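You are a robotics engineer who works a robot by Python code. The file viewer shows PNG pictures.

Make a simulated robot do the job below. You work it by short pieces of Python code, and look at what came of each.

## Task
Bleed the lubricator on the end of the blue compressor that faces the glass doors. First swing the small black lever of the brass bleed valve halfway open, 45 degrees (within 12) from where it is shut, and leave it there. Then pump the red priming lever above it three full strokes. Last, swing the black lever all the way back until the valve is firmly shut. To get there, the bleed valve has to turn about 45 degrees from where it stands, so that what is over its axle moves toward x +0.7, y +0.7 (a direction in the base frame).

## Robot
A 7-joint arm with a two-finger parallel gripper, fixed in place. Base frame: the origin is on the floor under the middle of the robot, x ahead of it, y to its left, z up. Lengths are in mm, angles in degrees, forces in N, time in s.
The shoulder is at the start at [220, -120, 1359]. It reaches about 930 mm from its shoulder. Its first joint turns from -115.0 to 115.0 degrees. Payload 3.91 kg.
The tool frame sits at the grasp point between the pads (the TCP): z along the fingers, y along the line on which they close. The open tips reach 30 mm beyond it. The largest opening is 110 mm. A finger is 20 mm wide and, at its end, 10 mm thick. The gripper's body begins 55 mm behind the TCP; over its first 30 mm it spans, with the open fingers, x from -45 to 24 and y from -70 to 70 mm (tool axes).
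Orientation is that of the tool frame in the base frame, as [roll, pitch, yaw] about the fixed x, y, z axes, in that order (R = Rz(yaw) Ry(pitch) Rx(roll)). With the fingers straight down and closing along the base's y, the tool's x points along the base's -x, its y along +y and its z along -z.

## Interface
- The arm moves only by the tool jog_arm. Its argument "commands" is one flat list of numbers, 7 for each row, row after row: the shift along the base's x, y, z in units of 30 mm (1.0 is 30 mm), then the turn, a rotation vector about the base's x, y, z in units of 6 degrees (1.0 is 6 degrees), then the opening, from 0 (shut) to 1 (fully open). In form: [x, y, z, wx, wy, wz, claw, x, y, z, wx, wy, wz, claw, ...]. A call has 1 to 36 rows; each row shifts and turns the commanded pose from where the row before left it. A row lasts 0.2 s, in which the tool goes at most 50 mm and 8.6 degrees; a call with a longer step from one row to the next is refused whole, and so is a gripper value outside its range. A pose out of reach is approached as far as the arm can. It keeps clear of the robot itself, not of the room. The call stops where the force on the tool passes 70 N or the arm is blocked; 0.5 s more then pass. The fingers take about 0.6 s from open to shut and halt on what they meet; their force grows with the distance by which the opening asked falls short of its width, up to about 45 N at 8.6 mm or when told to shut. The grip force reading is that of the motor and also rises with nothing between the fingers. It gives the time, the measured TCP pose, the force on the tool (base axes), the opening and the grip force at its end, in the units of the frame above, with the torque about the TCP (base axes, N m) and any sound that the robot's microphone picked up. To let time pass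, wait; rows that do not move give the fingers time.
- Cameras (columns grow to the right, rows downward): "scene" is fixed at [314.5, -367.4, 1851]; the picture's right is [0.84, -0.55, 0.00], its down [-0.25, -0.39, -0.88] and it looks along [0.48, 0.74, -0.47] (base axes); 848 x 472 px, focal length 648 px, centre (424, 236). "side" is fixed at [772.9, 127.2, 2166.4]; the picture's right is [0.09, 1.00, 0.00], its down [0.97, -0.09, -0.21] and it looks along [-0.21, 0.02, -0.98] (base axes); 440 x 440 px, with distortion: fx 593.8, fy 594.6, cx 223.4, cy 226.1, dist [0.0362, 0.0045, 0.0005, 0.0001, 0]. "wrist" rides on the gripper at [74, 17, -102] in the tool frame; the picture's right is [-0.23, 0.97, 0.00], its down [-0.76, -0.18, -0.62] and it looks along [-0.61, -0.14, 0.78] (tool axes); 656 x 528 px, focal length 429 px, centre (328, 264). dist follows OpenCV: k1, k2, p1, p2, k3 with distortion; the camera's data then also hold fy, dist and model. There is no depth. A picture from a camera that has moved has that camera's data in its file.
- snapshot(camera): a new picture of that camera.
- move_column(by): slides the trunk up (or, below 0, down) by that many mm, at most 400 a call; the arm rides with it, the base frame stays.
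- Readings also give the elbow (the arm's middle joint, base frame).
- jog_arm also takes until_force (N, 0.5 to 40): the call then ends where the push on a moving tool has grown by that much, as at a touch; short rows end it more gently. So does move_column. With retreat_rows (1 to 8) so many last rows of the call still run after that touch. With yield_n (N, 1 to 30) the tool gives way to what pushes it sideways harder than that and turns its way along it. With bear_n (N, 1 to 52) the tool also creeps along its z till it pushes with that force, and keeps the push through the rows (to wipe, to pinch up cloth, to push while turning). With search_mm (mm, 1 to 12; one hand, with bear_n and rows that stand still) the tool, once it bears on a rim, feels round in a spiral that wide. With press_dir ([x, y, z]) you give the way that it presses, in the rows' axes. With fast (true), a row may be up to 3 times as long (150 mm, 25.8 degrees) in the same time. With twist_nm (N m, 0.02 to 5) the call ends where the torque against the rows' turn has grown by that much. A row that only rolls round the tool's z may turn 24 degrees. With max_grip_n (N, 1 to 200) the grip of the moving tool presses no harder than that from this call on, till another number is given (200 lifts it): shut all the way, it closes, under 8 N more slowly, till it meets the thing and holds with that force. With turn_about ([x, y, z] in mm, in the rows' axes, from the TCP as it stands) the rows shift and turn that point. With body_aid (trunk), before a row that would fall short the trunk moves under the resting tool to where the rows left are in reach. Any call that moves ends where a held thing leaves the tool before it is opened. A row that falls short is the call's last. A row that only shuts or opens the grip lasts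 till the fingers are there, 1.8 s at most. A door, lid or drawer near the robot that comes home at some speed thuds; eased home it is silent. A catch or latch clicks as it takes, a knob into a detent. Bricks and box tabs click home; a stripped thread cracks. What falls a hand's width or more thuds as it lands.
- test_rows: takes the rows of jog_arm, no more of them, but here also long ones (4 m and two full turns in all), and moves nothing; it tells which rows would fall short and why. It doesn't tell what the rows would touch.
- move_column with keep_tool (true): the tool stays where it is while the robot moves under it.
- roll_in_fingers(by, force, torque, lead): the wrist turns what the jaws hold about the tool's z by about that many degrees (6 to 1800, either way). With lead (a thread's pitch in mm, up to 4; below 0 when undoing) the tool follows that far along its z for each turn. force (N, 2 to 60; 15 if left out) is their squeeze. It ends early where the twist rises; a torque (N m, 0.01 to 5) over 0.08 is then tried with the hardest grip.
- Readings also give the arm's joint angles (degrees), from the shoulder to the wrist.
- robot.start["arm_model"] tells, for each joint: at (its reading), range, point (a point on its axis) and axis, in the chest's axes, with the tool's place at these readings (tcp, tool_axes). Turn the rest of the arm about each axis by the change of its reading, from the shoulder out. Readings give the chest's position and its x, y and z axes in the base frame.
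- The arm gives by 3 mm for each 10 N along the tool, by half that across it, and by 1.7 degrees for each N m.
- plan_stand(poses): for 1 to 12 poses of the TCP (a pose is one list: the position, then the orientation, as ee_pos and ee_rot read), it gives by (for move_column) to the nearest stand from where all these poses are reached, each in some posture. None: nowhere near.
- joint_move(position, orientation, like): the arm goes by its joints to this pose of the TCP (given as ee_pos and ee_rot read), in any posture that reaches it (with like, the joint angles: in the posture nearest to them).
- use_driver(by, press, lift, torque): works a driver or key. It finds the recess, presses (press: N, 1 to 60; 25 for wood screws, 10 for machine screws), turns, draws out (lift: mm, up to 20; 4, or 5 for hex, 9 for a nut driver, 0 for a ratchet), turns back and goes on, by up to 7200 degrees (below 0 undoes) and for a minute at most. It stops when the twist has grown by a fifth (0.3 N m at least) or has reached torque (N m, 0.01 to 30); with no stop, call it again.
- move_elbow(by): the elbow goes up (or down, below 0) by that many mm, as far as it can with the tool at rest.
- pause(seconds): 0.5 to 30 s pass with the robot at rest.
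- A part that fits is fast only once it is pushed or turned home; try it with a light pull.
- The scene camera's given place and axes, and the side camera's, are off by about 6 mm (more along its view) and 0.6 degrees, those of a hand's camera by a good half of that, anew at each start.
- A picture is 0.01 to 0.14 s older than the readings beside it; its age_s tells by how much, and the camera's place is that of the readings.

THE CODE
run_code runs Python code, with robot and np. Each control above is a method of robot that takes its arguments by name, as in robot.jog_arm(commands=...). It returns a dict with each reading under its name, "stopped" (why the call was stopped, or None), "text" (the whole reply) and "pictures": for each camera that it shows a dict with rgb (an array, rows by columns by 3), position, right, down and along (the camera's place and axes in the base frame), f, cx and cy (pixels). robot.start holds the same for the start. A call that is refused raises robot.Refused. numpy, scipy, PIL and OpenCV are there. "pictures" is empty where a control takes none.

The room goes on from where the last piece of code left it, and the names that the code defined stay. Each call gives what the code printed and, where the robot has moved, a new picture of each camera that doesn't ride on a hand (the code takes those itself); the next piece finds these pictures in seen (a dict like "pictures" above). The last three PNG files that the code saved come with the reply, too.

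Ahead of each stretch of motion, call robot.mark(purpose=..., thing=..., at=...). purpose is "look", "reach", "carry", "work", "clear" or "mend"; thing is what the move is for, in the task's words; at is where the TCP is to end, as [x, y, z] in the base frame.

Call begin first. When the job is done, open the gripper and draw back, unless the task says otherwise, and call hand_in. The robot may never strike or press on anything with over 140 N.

Request:
begin()

```text
The code runs in /workdir/runs/start0.
t: 0.0
ee_pos: [502.8, 102.0, 1588.5]
ee_rot: [180.0, -0.1, -180.0]
ft_force: [-0.1, 0.4, -0.3]
ft_torque: [0.04, -0.01, -0.02]
gripper_width: 109.9
gripper_force: 0.0
joint angles: [-71.2, -2.8, -31.1, 90.0, -1.5, 92.4, 40.0]
elbow: [243.0, -110.8, 1743.0]
trunk travel left (down, up): [-934.0, 56.0]
chest position: [220.4, -0.5, 1358.0]
chest axes: [[1.0, 0.0, -0.0007], [0.0, 1.0, 0.0003], [0.0007, -0.0003, 1.0]]
at 0 s; pictures: scene, side
```

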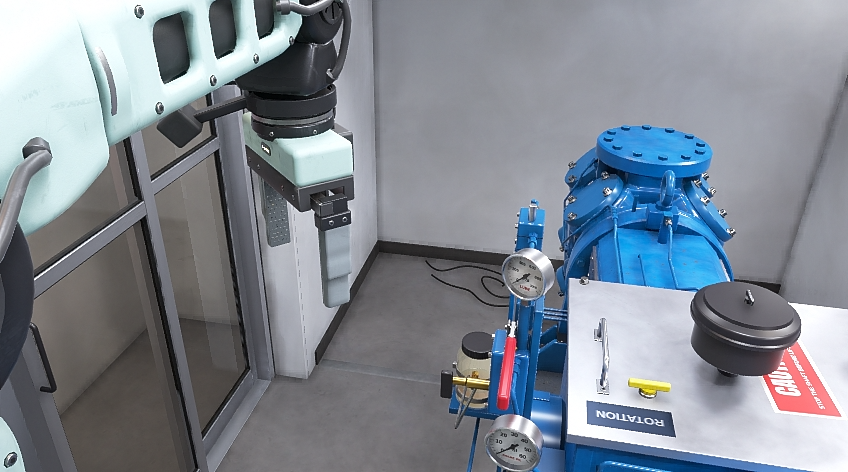

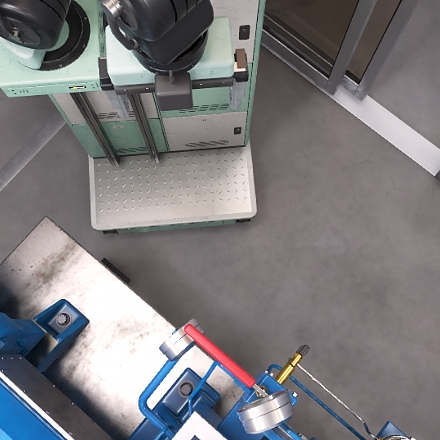

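```python
from PIL import Image
import json
print(robot.start.keys())
print(robot.start['arm_model'])
P={}
for c in ['scene','side','wrist']:
    r=robot.snapshot(camera=c)
    P[c]=r['pictures'][c]
    print(c,{k:v for k,v in P[c].items() if k!='rgb'})
def crop(p,box,s,name):
    im=Image.fromarray(p['rgb']).crop(box)
    im=im.resize((int(im.width*s),int(im.height*s)),Image.BICUBIC); im.save(name)
crop(P['scene'],(410,230,590,472),5,'a.png')
crop(P['side'],(140,300,340,440),6,'b.png')
Image.fromarray(P['wrist']['rgb']).save('c.png')
```

```text
dict_keys(['stopped', 'text', 't', 'ee_pos', 'ee_rot', 'ft_force', 'ft_torque', 'gripper_width', 'gripper_force', 'joint angles', 'elbow', 'trunk travel left (down, up)', 'chest position', 'chest axes', 'pictures', 'arm_model'])
{'at': [-71.22, -2.83, -31.14, 89.97, -1.5, 92.43, 40.04], 'range': [[-112.0, 112.0], [-18.0, 155.0], [-147.0, 147.0], [2.0, 147.0], [-164.0, 164.0], [-115.0, 115.0], [-172.0, 172.0]], 'point': [[-0.8, -119.6, -99.6], [-0.9, -119.6, 0.4], [-2.8, -124.9, 114.7], [21.9, -112.9, 383.2], [104.0, -45.0, 425.8], [280.0, 102.9, 435.7], [280.1, 102.9, 365.7]], 'axis': [[0.0007, -0.0003, -1.0], [-0.9468, 0.3219, -0.0007], [-0.0166, -0.0465, 0.9988], [-0.6441, 0.7645, 0.0249], [0.7648, 0.6429, 0.0432], [-0.6434, 0.7655, -0.0013], [0.0014, -0.0005, -1.0]], 'slides': [False, False, False, False, False, False, False], 'tcp': [280.3, 102.8, 230.7], 'tool_axes': [[-1.0, -0.0002, -0.0014], [-0.0002, 1.0, -0.0005], [0.0014, -0.0005, -1.0]]}
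scene {'position': array([ 314.5, -367.4, 1851. ]), 'right': array([ 0.838 , -0.5457,  0.    ]), 'down': array([-0.2542, -0.3904, -0.8848]), 'along': array([ 0.4828,  0.7415, -0.4659]), 'f': 648.4, 'cx': 424.0, 'cy': 236.0, 'age_s': 0.076}
side {'position': array([ 772.9,  127.2, 2166.4]), 'right': array([0.0882, 0.9961, 0.    ]), 'down': array([ 0.9736, -0.0862, -0.2114]), 'along': array([-0.2106,  0.0186, -0.9774]), 'f': 593.8, 'cx': 223.4, 'cy': 226.1, 'fy': 594.6, 'dist': array([0.0362, 0.0045, 0.0005, 0.0001, 0.    ]), 'model': 'radial', 'age_s': 0.093}
wrist {'position': array([ 427. ,  119.3, 1690.9]), 'right': array([2.253e-01, 9.743e-01, 3.000e-04]), 'down': array([ 0.7617, -0.1764,  0.6235]), 'along': array([ 0.6075, -0.1403, -0.7818]), 'f': 428.7, 'cx': 328.0, 'cy': 264.0, 'age_s': 0.072}
at 0 s; pictures: a.png, b.png, c.png
```

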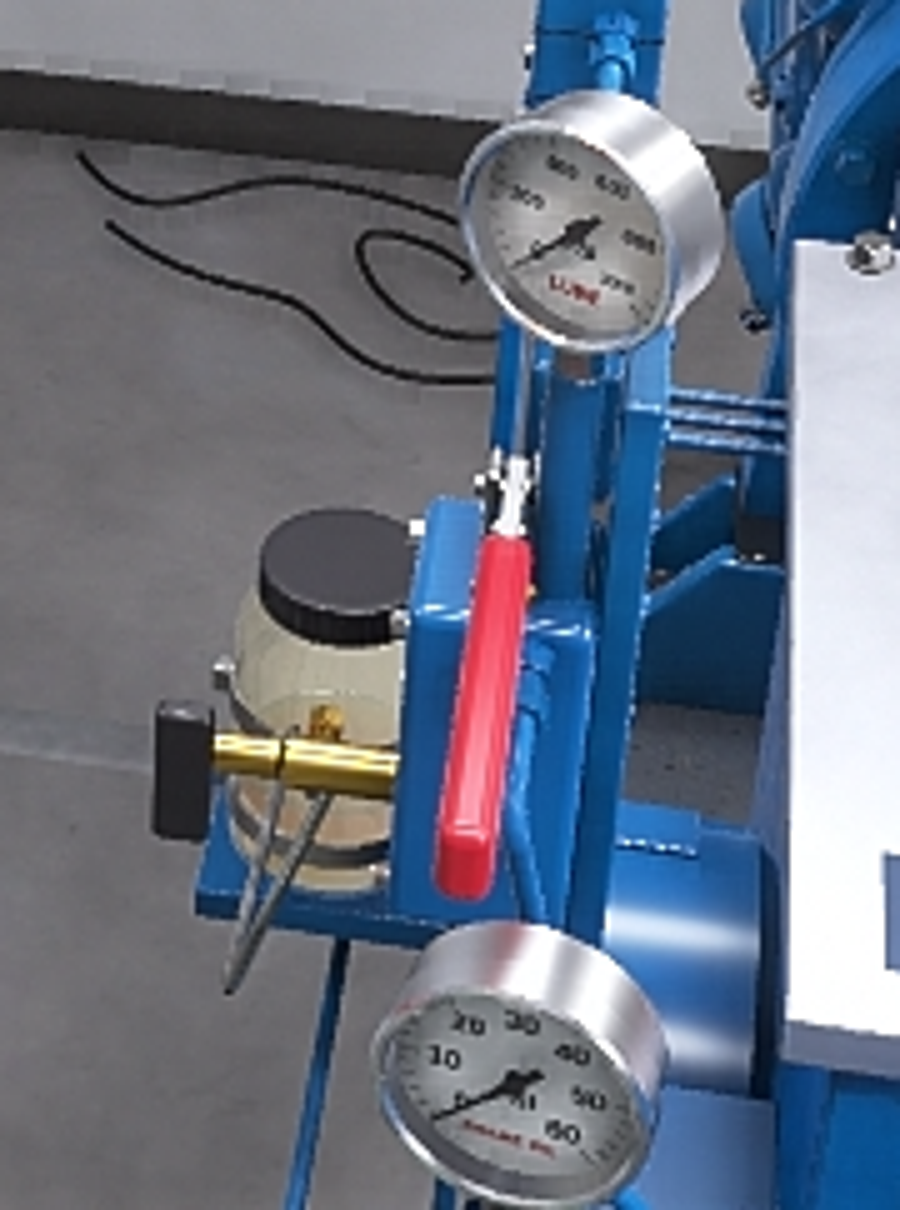

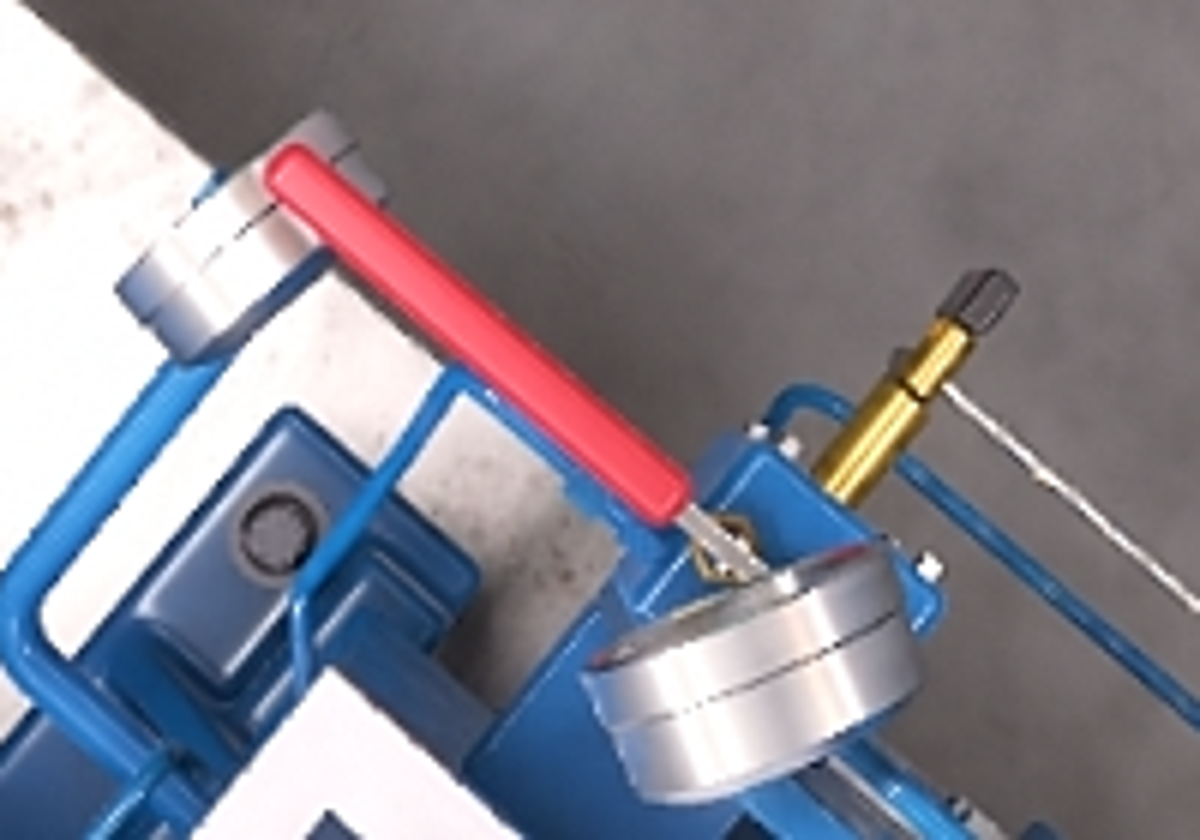

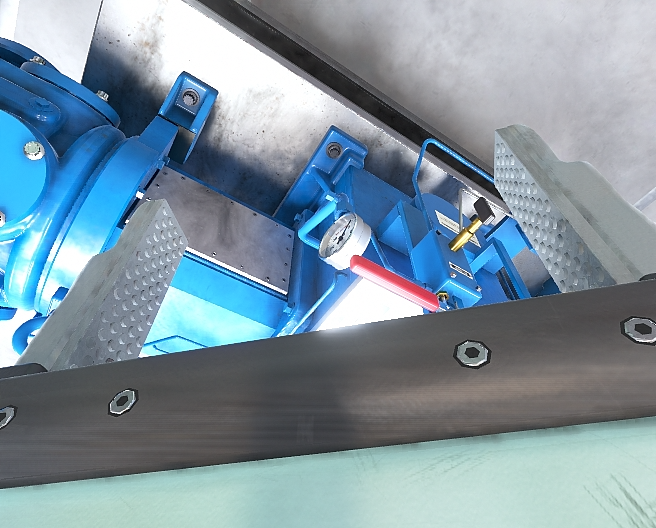

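```python
crop(P['wrist'],(310,170,530,330),6,'a.png')
crop(P['scene'],(430,350,510,430),12,'b.png')
crop(P['side'],(260,330,330,400),14,'c.png')
```

```text
at 0 s; pictures: a.png, b.png, c.png
```

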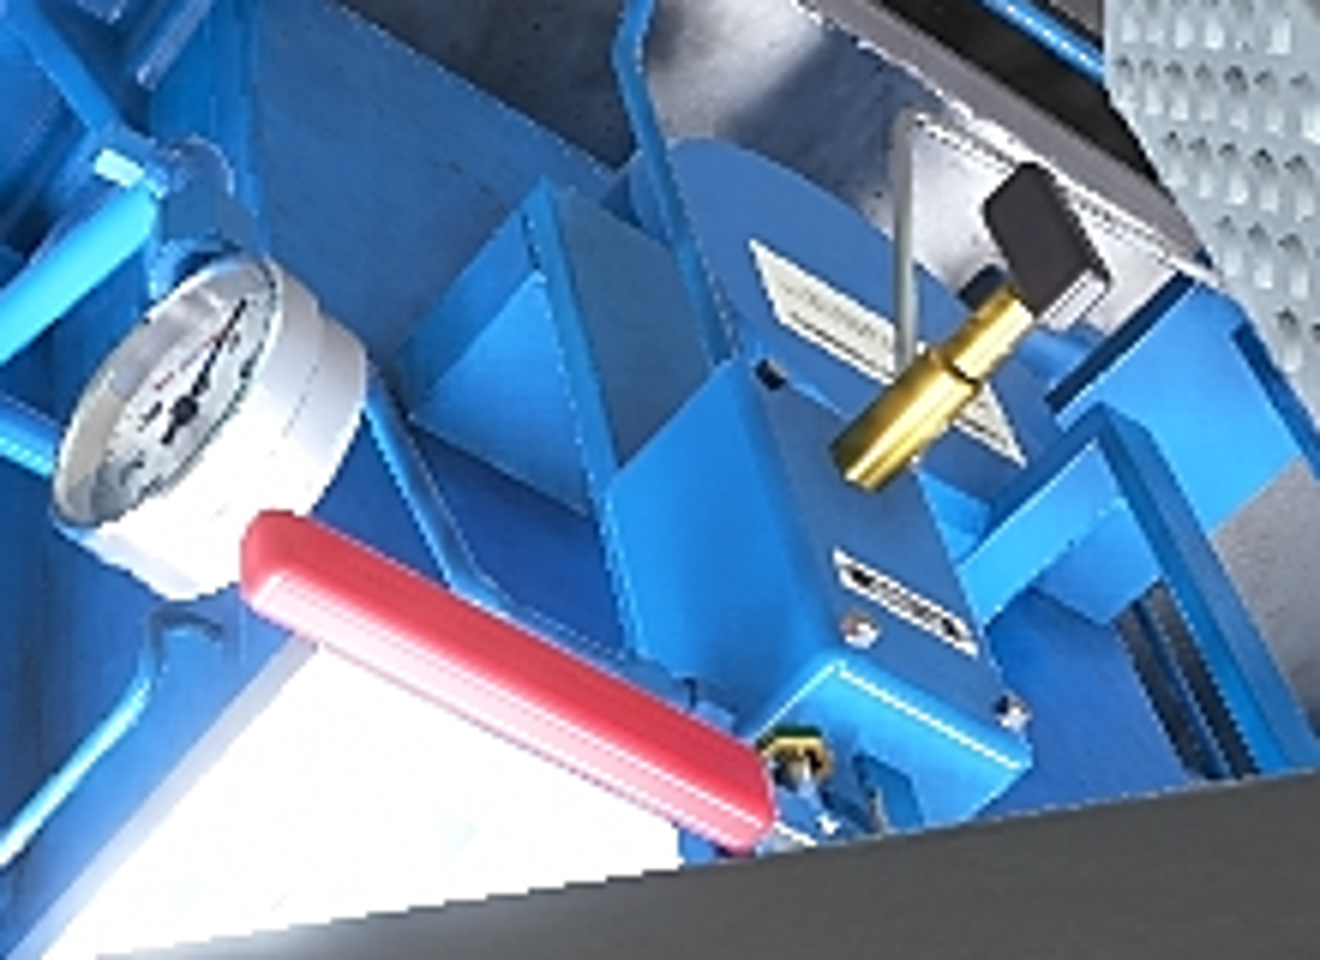

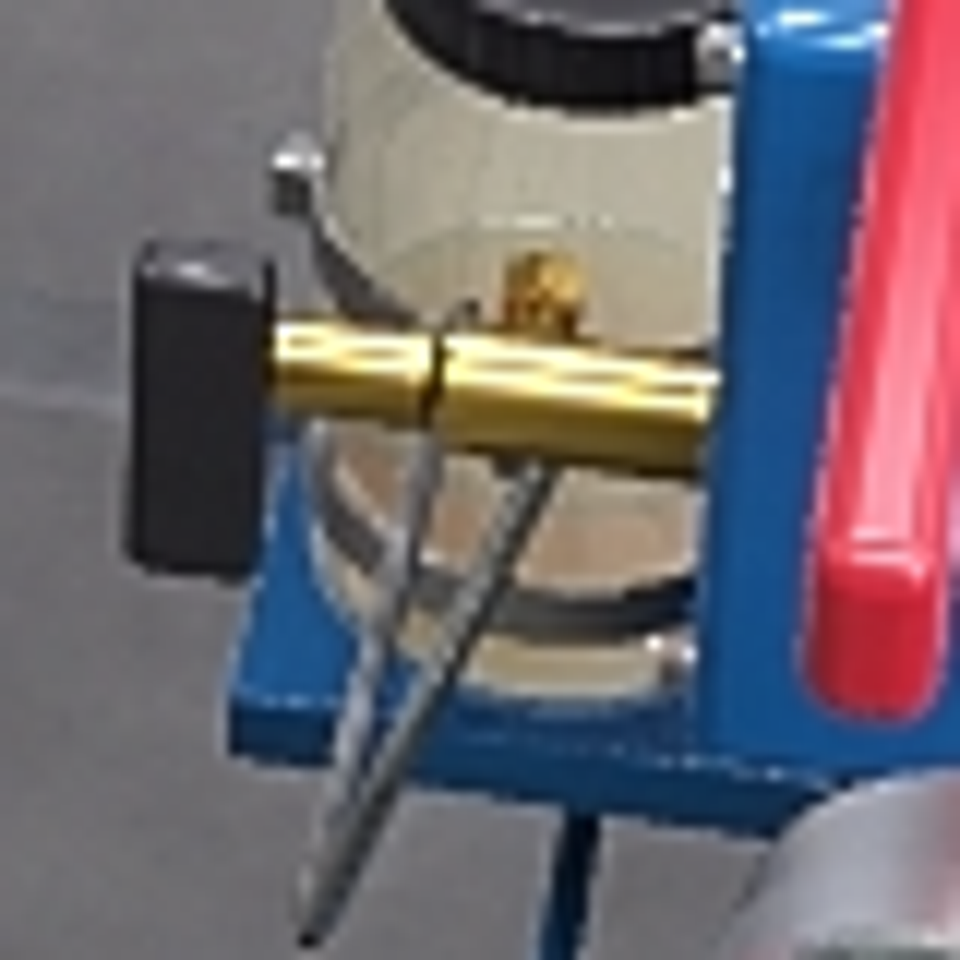

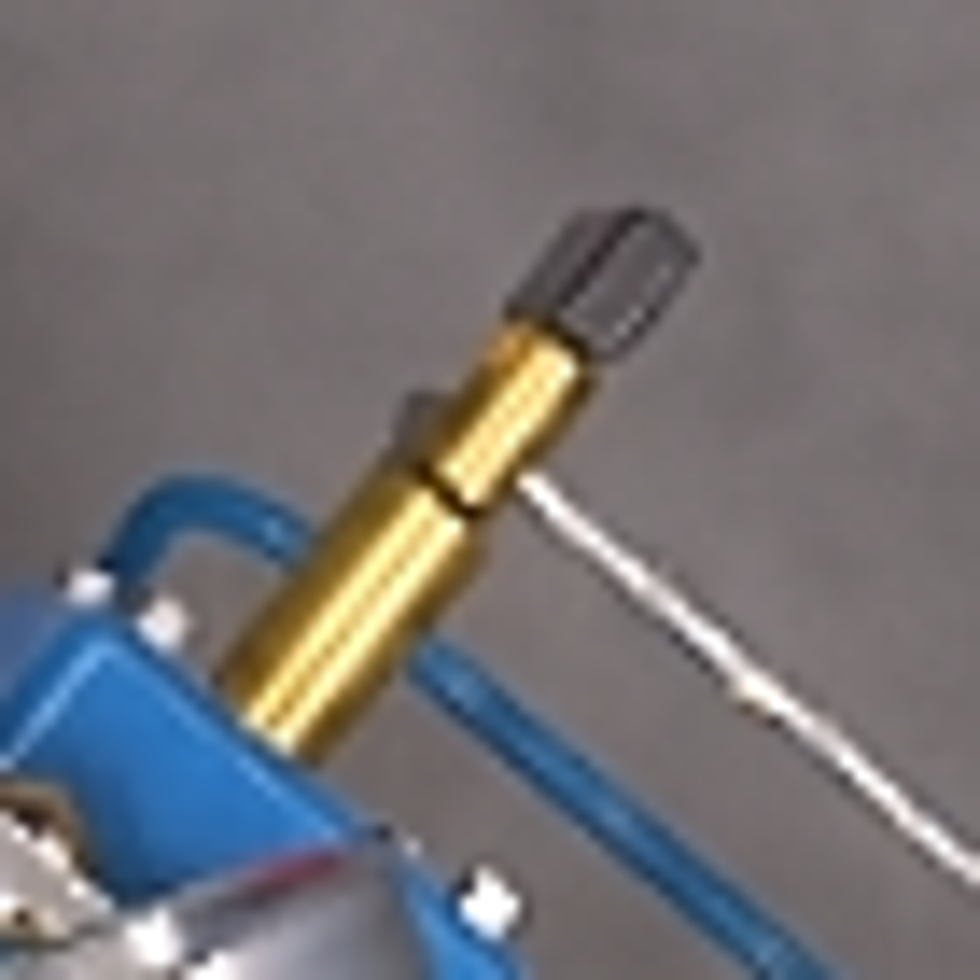

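```python
import cv2
from scipy.spatial.transform import Rotation as Rot
np.set_printoptions(precision=2,suppress=True)
def ray(p,uv):
    fy=p.get('fy',p['f'])
    if 'dist' in p:
        K=np.array([[p['f'],0,p['cx']],[0,fy,p['cy']],[0,0,1]])
        x,y=cv2.undistortPoints(np.array([[uv]],float),K,np.array(p['dist']))[0,0]
    else:
        x=(uv[0]-p['cx'])/p['f']; y=(uv[1]-p['cy'])/fy
    d=np.array(p['along'])+x*np.array(p['right'])+y*np.array(p['down'])
    return np.array(p['position'],float),d/np.linalg.norm(d)
def proj(p,X):
    v=np.array(X,float)-p['position']
    z=v@p['along']; x=v@p['right']/z; y=v@p['down']/z
    if 'dist' in p:
        k1,k2,p1,p2,k3=p['dist']; r2=x*x+y*y; k=1+k1*r2+k2*r2*r2
        x,y=x*k+2*p1*x*y+p2*(r2+2*x*x),y*k+p1*(r2+2*y*y)+2*p2*x*y
    return np.array([p['cx']+p['f']*x,p['cy']+p.get('fy',p['f'])*y])
def tri(obs,v=True):
    A=np.zeros((3,3));b=np.zeros(3)
    for p,uv in obs:
        o,d=ray(p,uv);M=np.eye(3)-np.outer(d,d);A+=M;b+=M@o
    X=np.linalg.solve(A,b)
    if v: print(X,[np.round(proj(p,X)-uv,1) for p,uv in obs])
    return X
W=lambda x,y:(P['wrist'],(310+x/6,170+y/6))
S=lambda x,y:(P['scene'],(430+x/12,350+y/12))
S5=lambda x,y:(P['scene'],(410+x/5,230+y/5))
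D=lambda x,y:(P['side'],(260+x/14,330+y/14))
D6=lambda x,y:(P['side'],(140+x/6,300+y/6))
print('lever top');lt=tri([W(1075,295),S(203,265),D(625,280)])
print('lever bottom');lb=tri([W(1012,185),S(190,560)])
print('stem at lever');s1=tri([W(1018,303),S(270,365),D(555,340)])
print('stem step');s2=tri([W(950,370),S(432,385),D(440,498)])
print('stem base');s3=tri([W(852,467),S(710,420),D(265,730)])
print('red tip');r1=tri([W(250,555),S(872,630),D6(283,162)])
print('red base');r2=tri([W(765,805),S5(507,552),D6(675,510)])
print('box corner');c1=tri([W(838,662),S5(418,608),D6(765,447)])
print('box corner far');c2=tri([W(1028,765),S5(432,500),D6(942,595)])
print('screw near');k1=tri([W(860,630),S5(400,622),D6(790,445)])
print('screw far');k2=tri([W(1012,712),S5(417,527),D6(928,567)])
print('screw low');k3=tri([W(770,375),S5(380,877),D6(757,432)])
for a,b in [(s1,s3),(r1,r2),(k2,k1),(c2,c1)]:
    d=a-b;print(d,np.linalg.norm(d),np.degrees(np.arctan2(d[1],d[0])),np.degrees(np.arcsin(d[2]/np.linalg.norm(d))))
```

```text
lever top
[ 771.9   258.23 1210.95] [array([ 0.3, -1.5]), array([ 4.7, -0.3]), array([ 1.7, -3.1])]
lever bottom
[ 762.12  253.7  1173.89] [array([-0.5, -2.9]), array([ 1.8, -2. ])]
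stem at lever
[ 777.98  250.04 1199.12] [array([ 1. , -2.6]), array([ 5.4, -1. ]), array([ 1., -3.])]
stem step
[ 793.45  235.18 1199.04] [array([ 1.4, -2.5]), array([ 5.9, -0.9]), array([ 1. , -3.4])]
stem base
[ 817.75  212.04 1198.41] [array([ 1.4, -2. ]), array([ 4.9, -0.8]), array([ 0.6, -2.8])]
red tip
[ 726.     79.96 1308.86] [array([ 1.9, -1.6]), array([ 4.7, -0.5]), array([ 0.3, -2.7])]
red base
[ 812.88  167.5  1310.46] [array([-0.3, -0.8]), array([ 4.3, -0.3]), array([ 2.3, -3.2])]
box corner
[ 802.04  190.13 1282.05] [array([ 0.7, -1.8]), array([ 4.4, -0.8]), array([ 1.1, -2.8])]
box corner far
[ 839.12  228.48 1282.43] [array([ 0.6, -2.6]), array([ 4.9, -1.4]), array([ 1.1, -3.1])]
screw near
[ 802.18  196.89 1272.82] [array([ 0.8, -2. ]), array([ 4.8, -0.9]), array([ 1.1, -2.9])]
screw far
[ 832.74  227.45 1274.2 ] [array([ 0.7, -1.5]), array([ 4.7, -0.5]), array([ 1.5, -3.3])]
screw low
[ 801.08  196.44 1178.58] [array([ 0.3, -1.9]), array([ 5.1, -0.9]), array([ 1.5, -3. ])]
[-39.76  38.     0.71] 55.00544825527752 136.2987274497358 0.734756593493652
[-86.88 -87.54  -1.6 ] 123.3394777300319 -134.7832308042734 -0.7441409990744232
[30.56 30.55  1.38] 43.23523044694988 44.99247602903527 1.8332173214018042
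[37.07 38.34  0.38] 53.33817773086639 45.96548281077561 0.4088335987730137
at 0 s; pictures: none, as the robot has not moved
```

```python
u=np.array([1,1,0])/2**.5; n=np.array([-1,1,0])/2**.5; ez=np.array([0,0,1.])
B=np.array([u,n,ez])
L=lambda X:B@np.array(X)
G=lambda a,b,c:B.T@np.array([a,b,c],float)
print('low gauge face');g1=tri([W(185,412),S5(517,1083)])
print('low gauge top seam');g2=tri([W(262,485),S5(525,955),D6(248,228)])
print('nut');nut=tri([W(797,755),D6(728,548)])
for k in 'lt lb s1 s2 s3 r1 r2 c1 c2 g1 g2 nut'.split(): print(k,L(globals()[k]))
am=robot.start['arm_model']
q0=np.array(am['at']);rng=np.array(am['range'])
def fk(q,chest=np.array([220.4,-0.5,1358.0])):
    R=np.eye(3);t=np.zeros(3);pts=[]
    for i in range(7):
        p=np.array(am['point'][i]);a=np.array(am['axis'][i]);a=a/np.linalg.norm(a)
        pts.append(R@p+t+chest)
        Ri=Rot.from_rotvec(a*np.radians(q[i]-q0[i])).as_matrix()
        t=R@(p-Ri@p)+t;R=R@Ri
    return R@np.array(am['tcp'])+t+chest,R@np.array(am['tool_axes']).T,np.array(pts)
def eul(R): return Rot.from_matrix(R).as_euler('xyz',degrees=True)
def mat(e): return Rot.from_euler('xyz',e,degrees=True).as_matrix()
def rotn(a,ax=None): return Rot.from_rotvec((n if ax is None else ax)*np.radians(a)).as_matrix()
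Rv=np.array([-ez,u,-n]).T
print(np.linalg.det(Rv),eul(Rv))
def row(p0,R0,p1,R1,g):
    return list((np.array(p1)-p0)/30)+list(np.degrees(Rot.from_matrix(R1@R0.T).as_rotvec())/6)+[g]
p0=np.array(robot.start['ee_pos']);R0=mat(robot.start['ee_rot'])
for name,RR in [('cam below',Rv),('cam above',rotn(180)@Rv)]:
    pre=G(728,-260,1199);gr=G(728,-350,1199)
    rows=row(p0,R0,pre,RR,.5)+row(pre,RR,gr,RR,.5)+row(gr,RR,gr,rotn(45)@RR,.5)
    try: print(name,robot.test_rows(commands=[float(x) for x in rows])['text'])
    except Exception as e: print(e)
    print(robot.plan_stand(poses=[list(map(float,list(pre)+list(eul(RR)))),list(map(float,list(gr)+list(eul(RR)))),list(map(float,list(gr)+list(eul(rotn(45)@RR)))),list(map(float,list(G(595,-450,1310))+list(eul(rotn(90)@RR))))])['text'])
```

```text
low gauge face
[ 730.55   65.11 1248.88] [array([-0.5, -2.4]), array([ 1.7, -1.9])]
low gauge top seam
[ 740.42   74.68 1273.14] [array([-3.5,  1.8]), array([2.4, 1.1]), array([ 4.7, -2.3])]
nut
[ 827.87  177.78 1283.98] [array([-0.8,  0.2]), array([ 0.7, -0.1])]
lt [ 728.41 -363.22 1210.95]
lb [ 718.3  -359.51 1173.89]
s1 [ 726.92 -373.32 1199.12]
s2 [ 727.35 -394.76 1199.04]
s3 [ 728.17 -428.3  1198.41]
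r1 [ 569.9  -456.82 1308.86]
r2 [ 693.23 -456.35 1310.46]
c1 [ 701.57 -432.68 1282.05]
c2 [ 754.9  -431.79 1282.43]
g1 [ 562.62 -470.54 1248.88]
g2 [ 576.37 -470.75 1273.14]
nut [ 711.1  -459.69 1283.98]
solution.py:74: UserWarning: Gimbal lock detected. Setting third angle to zero since it is not possible to uniquely determine all angles.
0.9999999999999999 [45. 90.  0.]
cam below every row is in reach
by: -100.0
cam above every row is in reach
by: -100.0
at 0 s; pictures: scene, side
```

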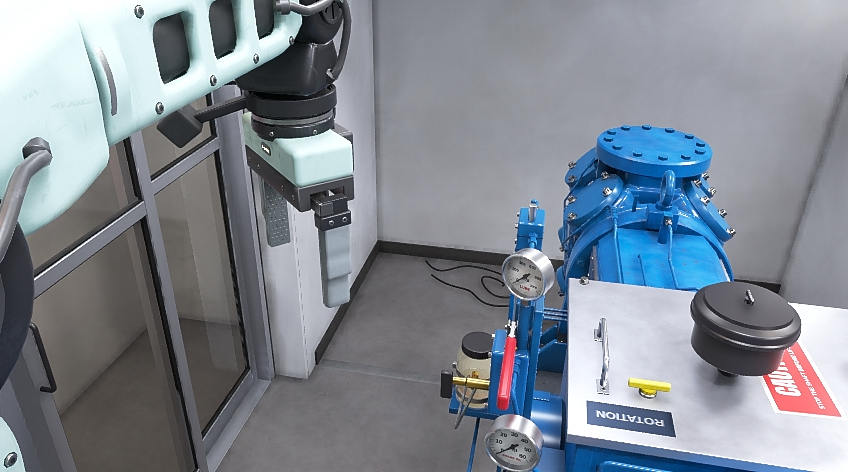

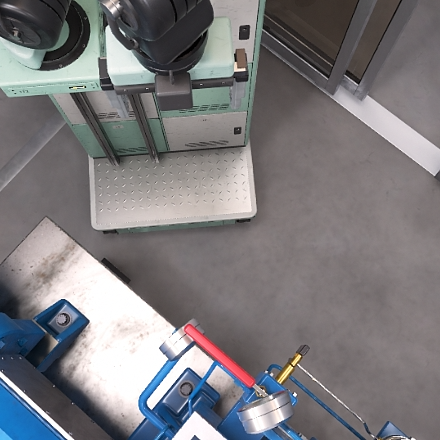

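```python
import warnings; warnings.filterwarnings('ignore')
from scipy.optimize import least_squares
def ik(p,R,qs,dz=0,w=0.02):
    ch=np.array([220.4,-0.5,1358.0+dz])
    def f(q):
        pp,RR,_=fk(q,ch)
        return np.r_[pp-p,np.degrees(Rot.from_matrix(RR@R.T).as_rotvec())*3,w*(q-qs)]
    s=least_squares(f,np.clip(qs,rng[:,0]+1,rng[:,1]-1),bounds=(rng[:,0],rng[:,1]))
    return s.x,np.linalg.norm(s.fun[:6])
def slerp(R0,R1,t): return Rot.from_rotvec(Rot.from_matrix(R1@R0.T).as_rotvec()*t).as_matrix()@R0
for name,RR,rr in [('cam below',Rv,90),('cam above',rotn(180)@Rv,90),('cam above b',rotn(180)@Rv,-90)]:
    seq=[(G(728,-270,1199),RR),(G(728,-350,1199),RR),(G(728,-350,1199),rotn(45)@RR),(G(728,-305,1199),rotn(45)@RR),(G(630,-390,1310),rotn(rr)@RR),(G(630,-445,1310),rotn(rr)@RR),(G(640,-445,1360),rotn(rr+30)@RR),(G(640,-445,1270),rotn(rr-25)@RR)]
    q=q0.copy();pp,Rp=p0,R0;rows=[]
    print(name)
    for p,R in seq:
        for t in np.linspace(.2,1,5):
            q,e=ik(pp+(p-pp)*t,slerp(Rp,R,t),q)
        rows+=row(pp,Rp,p,R,.5)
        pp,Rp=p,R
        print(L(p),q.round(0),round(e,1),fk(q)[2][3].round(0))
    try: print(robot.test_rows(commands=[float(x) for x in rows])['text'])
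    except Exception as e: print(e)
```

```text
cam below
[ 728. -270. 1199.] [-74.  89. -44.  42. -40.  87. 118.] 0.0 [ 351.  240. 1338.]
[ 728. -350. 1199.] [-70.  87. -45.  51. -42.  78. 121.] 0.0 [ 373.  231. 1353.]
[ 728. -350. 1199.] [-68.  85. -39.  51. -48.  80.  79.] 0.0 [ 383.  227. 1362.]
[ 728. -305. 1199.] [-71.  86. -38.  47. -47.  85.  77.] 0.0 [ 368.  234. 1355.]
[ 630. -390. 1310.] [-75.  61. -39.  90. -62.  70.  46.] 0.0 [ 330.  209. 1520.]
[ 630. -445. 1310.] [-71.  61. -41.  90. -65.  65.  48.] 0.0 [ 356.  201. 1518.]
[ 640. -445. 1360.] [-69.  55. -38.  88. -68.  68.  13.] 0.0 [ 360.  180. 1551.]
[ 640. -445. 1270.] [-71.  68. -43.  87. -60.  63.  73.] 0.0 [ 360.  217. 1477.]
every row is in reach
cam above
[ 728. -270. 1199.] [-68.  85. -25.  42. -58.  93. -57.] 0.0 [ 375.  230. 1356.]
[ 728. -350. 1199.] [-64.  82. -27.  51. -60.  84. -53.] 0.0 [ 402.  217. 1376.]
[ 728. -350. 1199.] [-62.  81. -23.  51. -64.  86. -97.] 0.0 [ 410.  212. 1380.]
[ 728. -305. 1199.] [-65.  83. -22.  47. -63.  91. -99.] 0.0 [ 393.  222. 1371.]
[ 630. -390. 1310.] [ -65.   55.  -22.   90.  -73.   80. -129.] 0.0 [ 372.  178. 1546.]
[ 630. -445. 1310.] [ -61.   56.  -24.   90.  -76.   75. -128.] 0.0 [ 395.  165. 1545.]
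[ 640. -445. 1360.] [ -60.   51.  -23.   88.  -78.   77. -164.] 0.0 [ 392.  148. 1572.]
[ 640. -445. 1270.] [ -61.   62.  -25.   87.  -74.   74. -102.] 0.0 [ 403.  181. 1510.]
every row is in reach
cam above b
[ 728. -270. 1199.] [-68.  85. -25.  42. -58.  93. -57.] 0.0 [ 375.  230. 1356.]
[ 728. -350. 1199.] [-64.  82. -27.  51. -60.  84. -53.] 0.0 [ 402.  217. 1376.]
[ 728. -350. 1199.] [-62.  81. -23.  51. -64.  86. -97.] 0.0 [ 410.  212. 1380.]
[ 728. -305. 1199.] [-65.  83. -22.  47. -63.  91. -99.] 0.0 [ 393.  222. 1371.]
[ 630. -390. 1310.] [-81.  65. -49.  90. -54.  64.  42.] 0.0 [ 305.  227. 1496.]
[ 630. -445. 1310.] [-76.  66. -50.  90. -56.  58.  43.] 0.0 [ 333.  221. 1492.]
[ 640. -445. 1360.] [-74.  59. -47.  88. -61.  62.  10.] 0.0 [ 340.  200. 1532.]
[ 640. -445. 1270.] [-77.  73. -53.  87. -50.  56.  67.] 0.0 [ 335.  235. 1447.]
every row is in reach
at 0 s; pictures: scene, side
```

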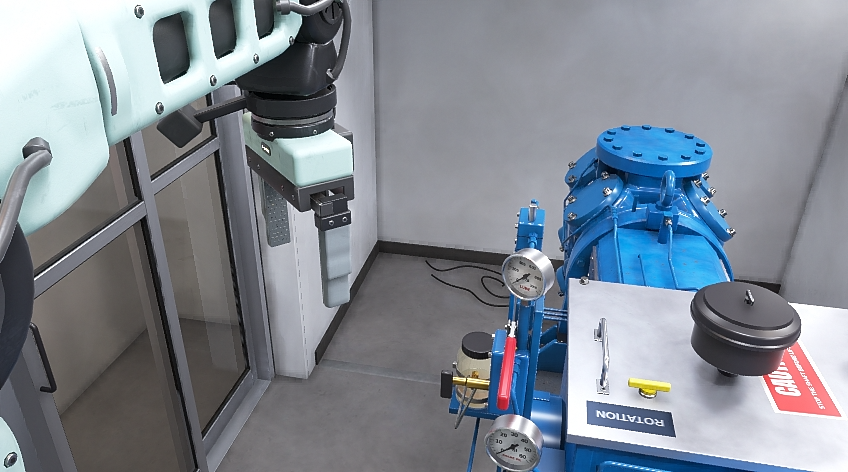

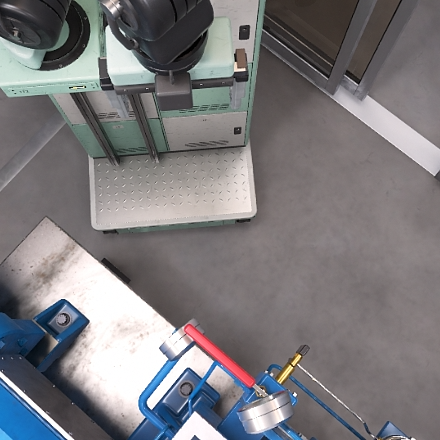

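```python
st={'p':p0.copy(),'R':R0.copy(),'g':1.0}
def show(r):
    R=mat(r['ee_rot'])
    print('t',r['t'],'stopped',r['stopped'],'| TCP(u,n,z)',L(r['ee_pos']),'rot vs Rv',B@np.degrees(Rot.from_matrix(R@Rv.T).as_rotvec()),'| F',L(r['ft_force']),'T',L(r['ft_torque']),'| w',r['gripper_width'],'gf',r['gripper_force'])
def ease(N,k=0.3):
    t=(np.arange(N)+.5)/N
    v=np.minimum(1,np.minimum(t,1-t)/k); s=np.r_[0,np.cumsum(v)]
    return s/s[-1]
def rows_from(poses):
    rows=[];p,R=st['p'],st['R']
    for p1,R1,g in poses:
        rows+=row(p,R,p1,R1,g);p,R=np.array(p1),R1
    return [float(x) for x in rows]
def run(poses,**kw):
    global last
    r=robot.jog_arm(commands=rows_from(poses),**kw);last=r
    if r['stopped'] or 'yield_n' in kw:
        st['p']=np.array(r['ee_pos']);st['R']=mat(r['ee_rot'])
    else:
        st['p']=np.array(poses[-1][0]);st['R']=poses[-1][1]
    st['g']=poses[-1][2]
    show(r);return r
def line(p1,R1,g,N,k=.3):
    return [(st['p']+(p1-st['p'])*s,slerp(st['R'],R1,s),st['g']+(g-st['g'])*s) for s in ease(N,k)[1:]]
pre=G(728,-280,1197)
poses=line(pre,Rv,0.6,20)
print(robot.test_rows(commands=rows_from(poses))['text'])
robot.mark(purpose='reach',thing='black lever of the bleed valve',at=[float(x) for x in G(728,-345,1197)])
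r=run(poses);print(r['text'])
W1=robot.snapshot(camera='wrist')['pictures']['wrist']
crop(W1,(0,0,656,528),2,'a.png')
```

```text
every row is in reach
t 5.2 stopped None | TCP(u,n,z) [ 728.96 -278.25 1197.  ] rot vs Rv [ 0.  -0.2 -0.2] | F [-0.35  0.64 -0.2 ] T [ 0.01  0.02 -0.01] | w 66.9 gf 0.0
t: 5.2
ee_pos: [712.2, 318.7, 1197.0]
ee_rot: [91.2, 89.8, 46.0]
ft_force: [-0.7, 0.2, -0.2]
ft_torque: [-0.01, 0.02, -0.01]
gripper_width: 66.9
gripper_force: 0.0
joint angles: [-70.4, 85.6, -31.8, 44.4, -51.7, 89.6, 122.8]
elbow: [369.1, 233.5, 1352.3]
joints allow a turn about the tool's z of: [50.0, -300.0]
trunk travel left (down, up): [-934.0, 56.0]
chest position: [220.9, 0.7, 1357.4]
chest axes: [[1.0, 0.0, -0.0009], [0.0, 1.0, -0.0004], [0.0009, 0.0004, 1.0]]
at 5 s; pictures: scene, side, a.png
```

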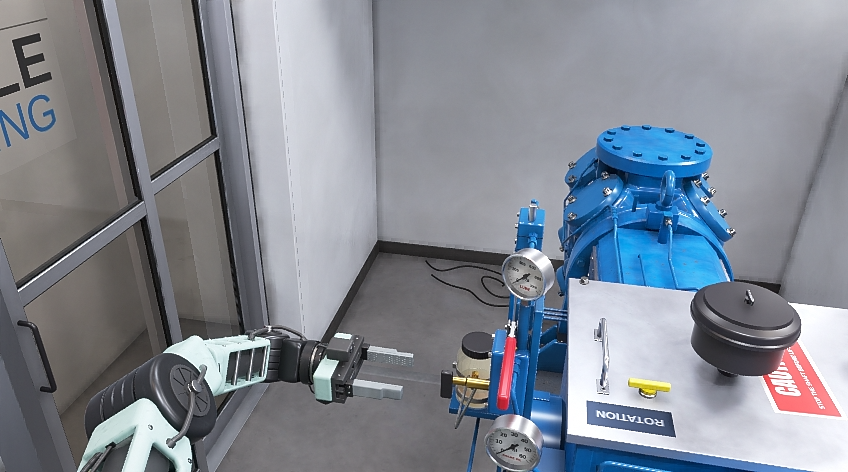

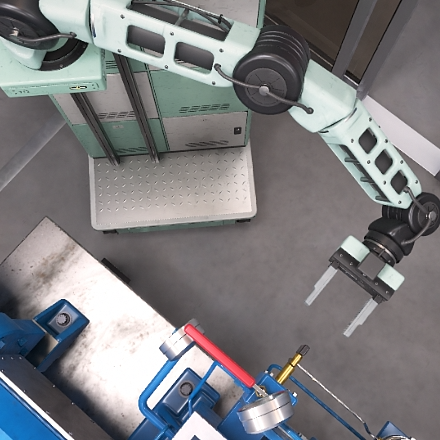

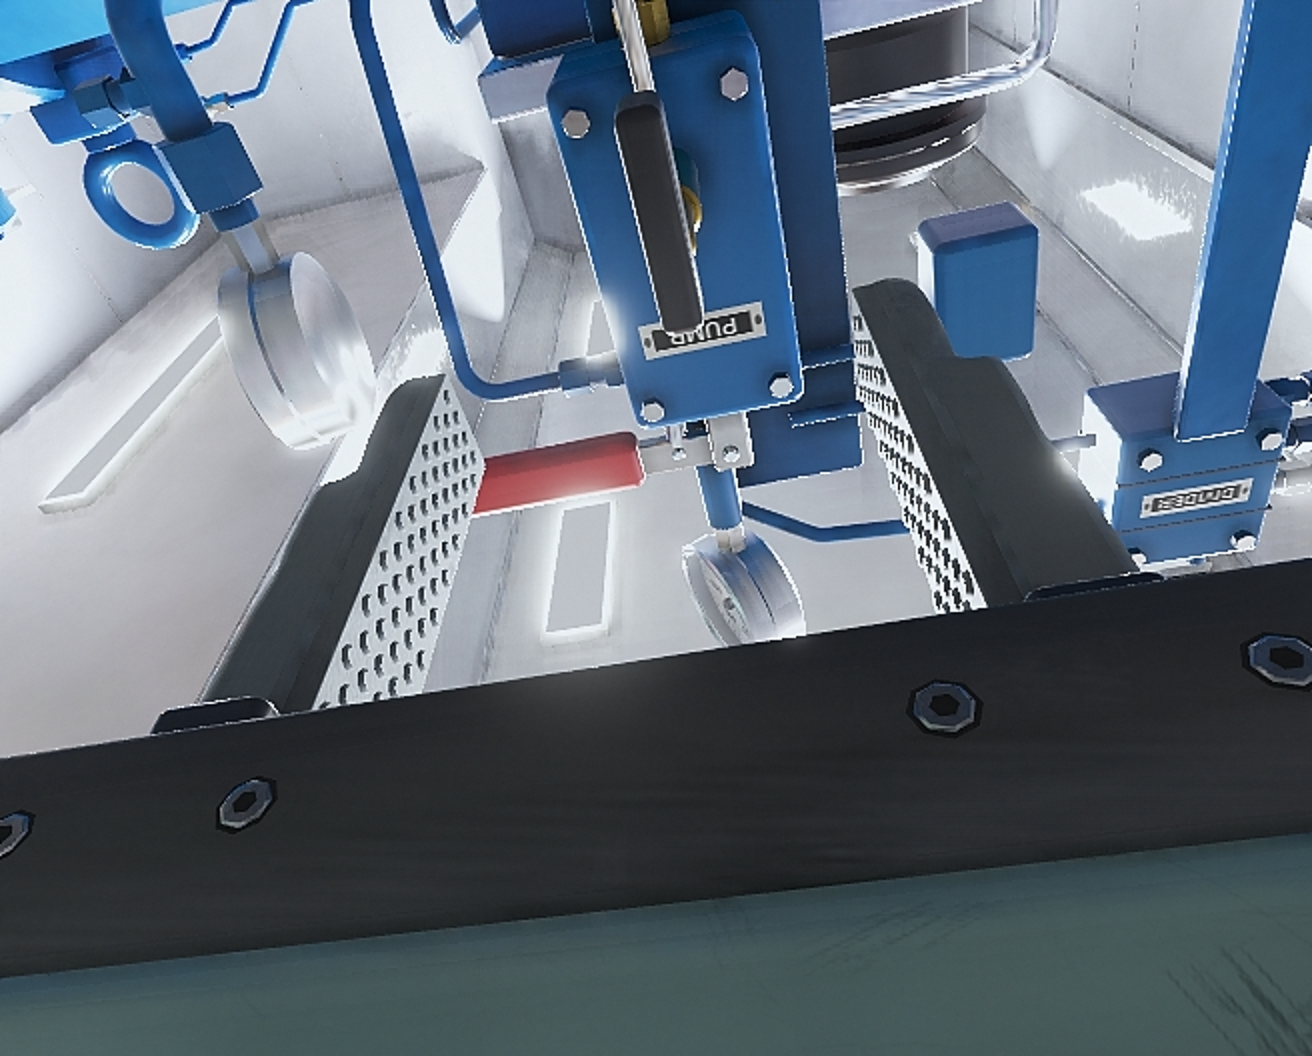

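```python
S1=seen['scene'];D1=seen['side'];r_pre=last
print({k:v for k,v in W1.items() if k!='rgb'})
print({k:v for k,v in S1.items() if k!='rgb'})
crop(W1,(260,20,420,250),5,'a.png')
crop(S1,(340,300,560,472),6,'b.png')
crop(D1,(230,270,390,420),8,'c.png')
```

```text
{'position': array([ 650.5,  401.6, 1122.7]), 'right': array([0.69, 0.69, 0.23]), 'down': array([-0.57,  0.32,  0.76]), 'along': array([ 0.45, -0.65,  0.61]), 'f': 428.7, 'cx': 328.0, 'cy': 264.0, 'age_s': 0.068}
{'position': array([ 314.5, -367.4, 1851. ]), 'right': array([ 0.84, -0.55,  0.  ]), 'down': array([-0.25, -0.39, -0.88]), 'along': array([ 0.48,  0.74, -0.47]), 'f': 648.4, 'cx': 424.0, 'cy': 236.0, 'age_s': 0.072}
at 5 s; pictures: a.png, b.png, c.png
```

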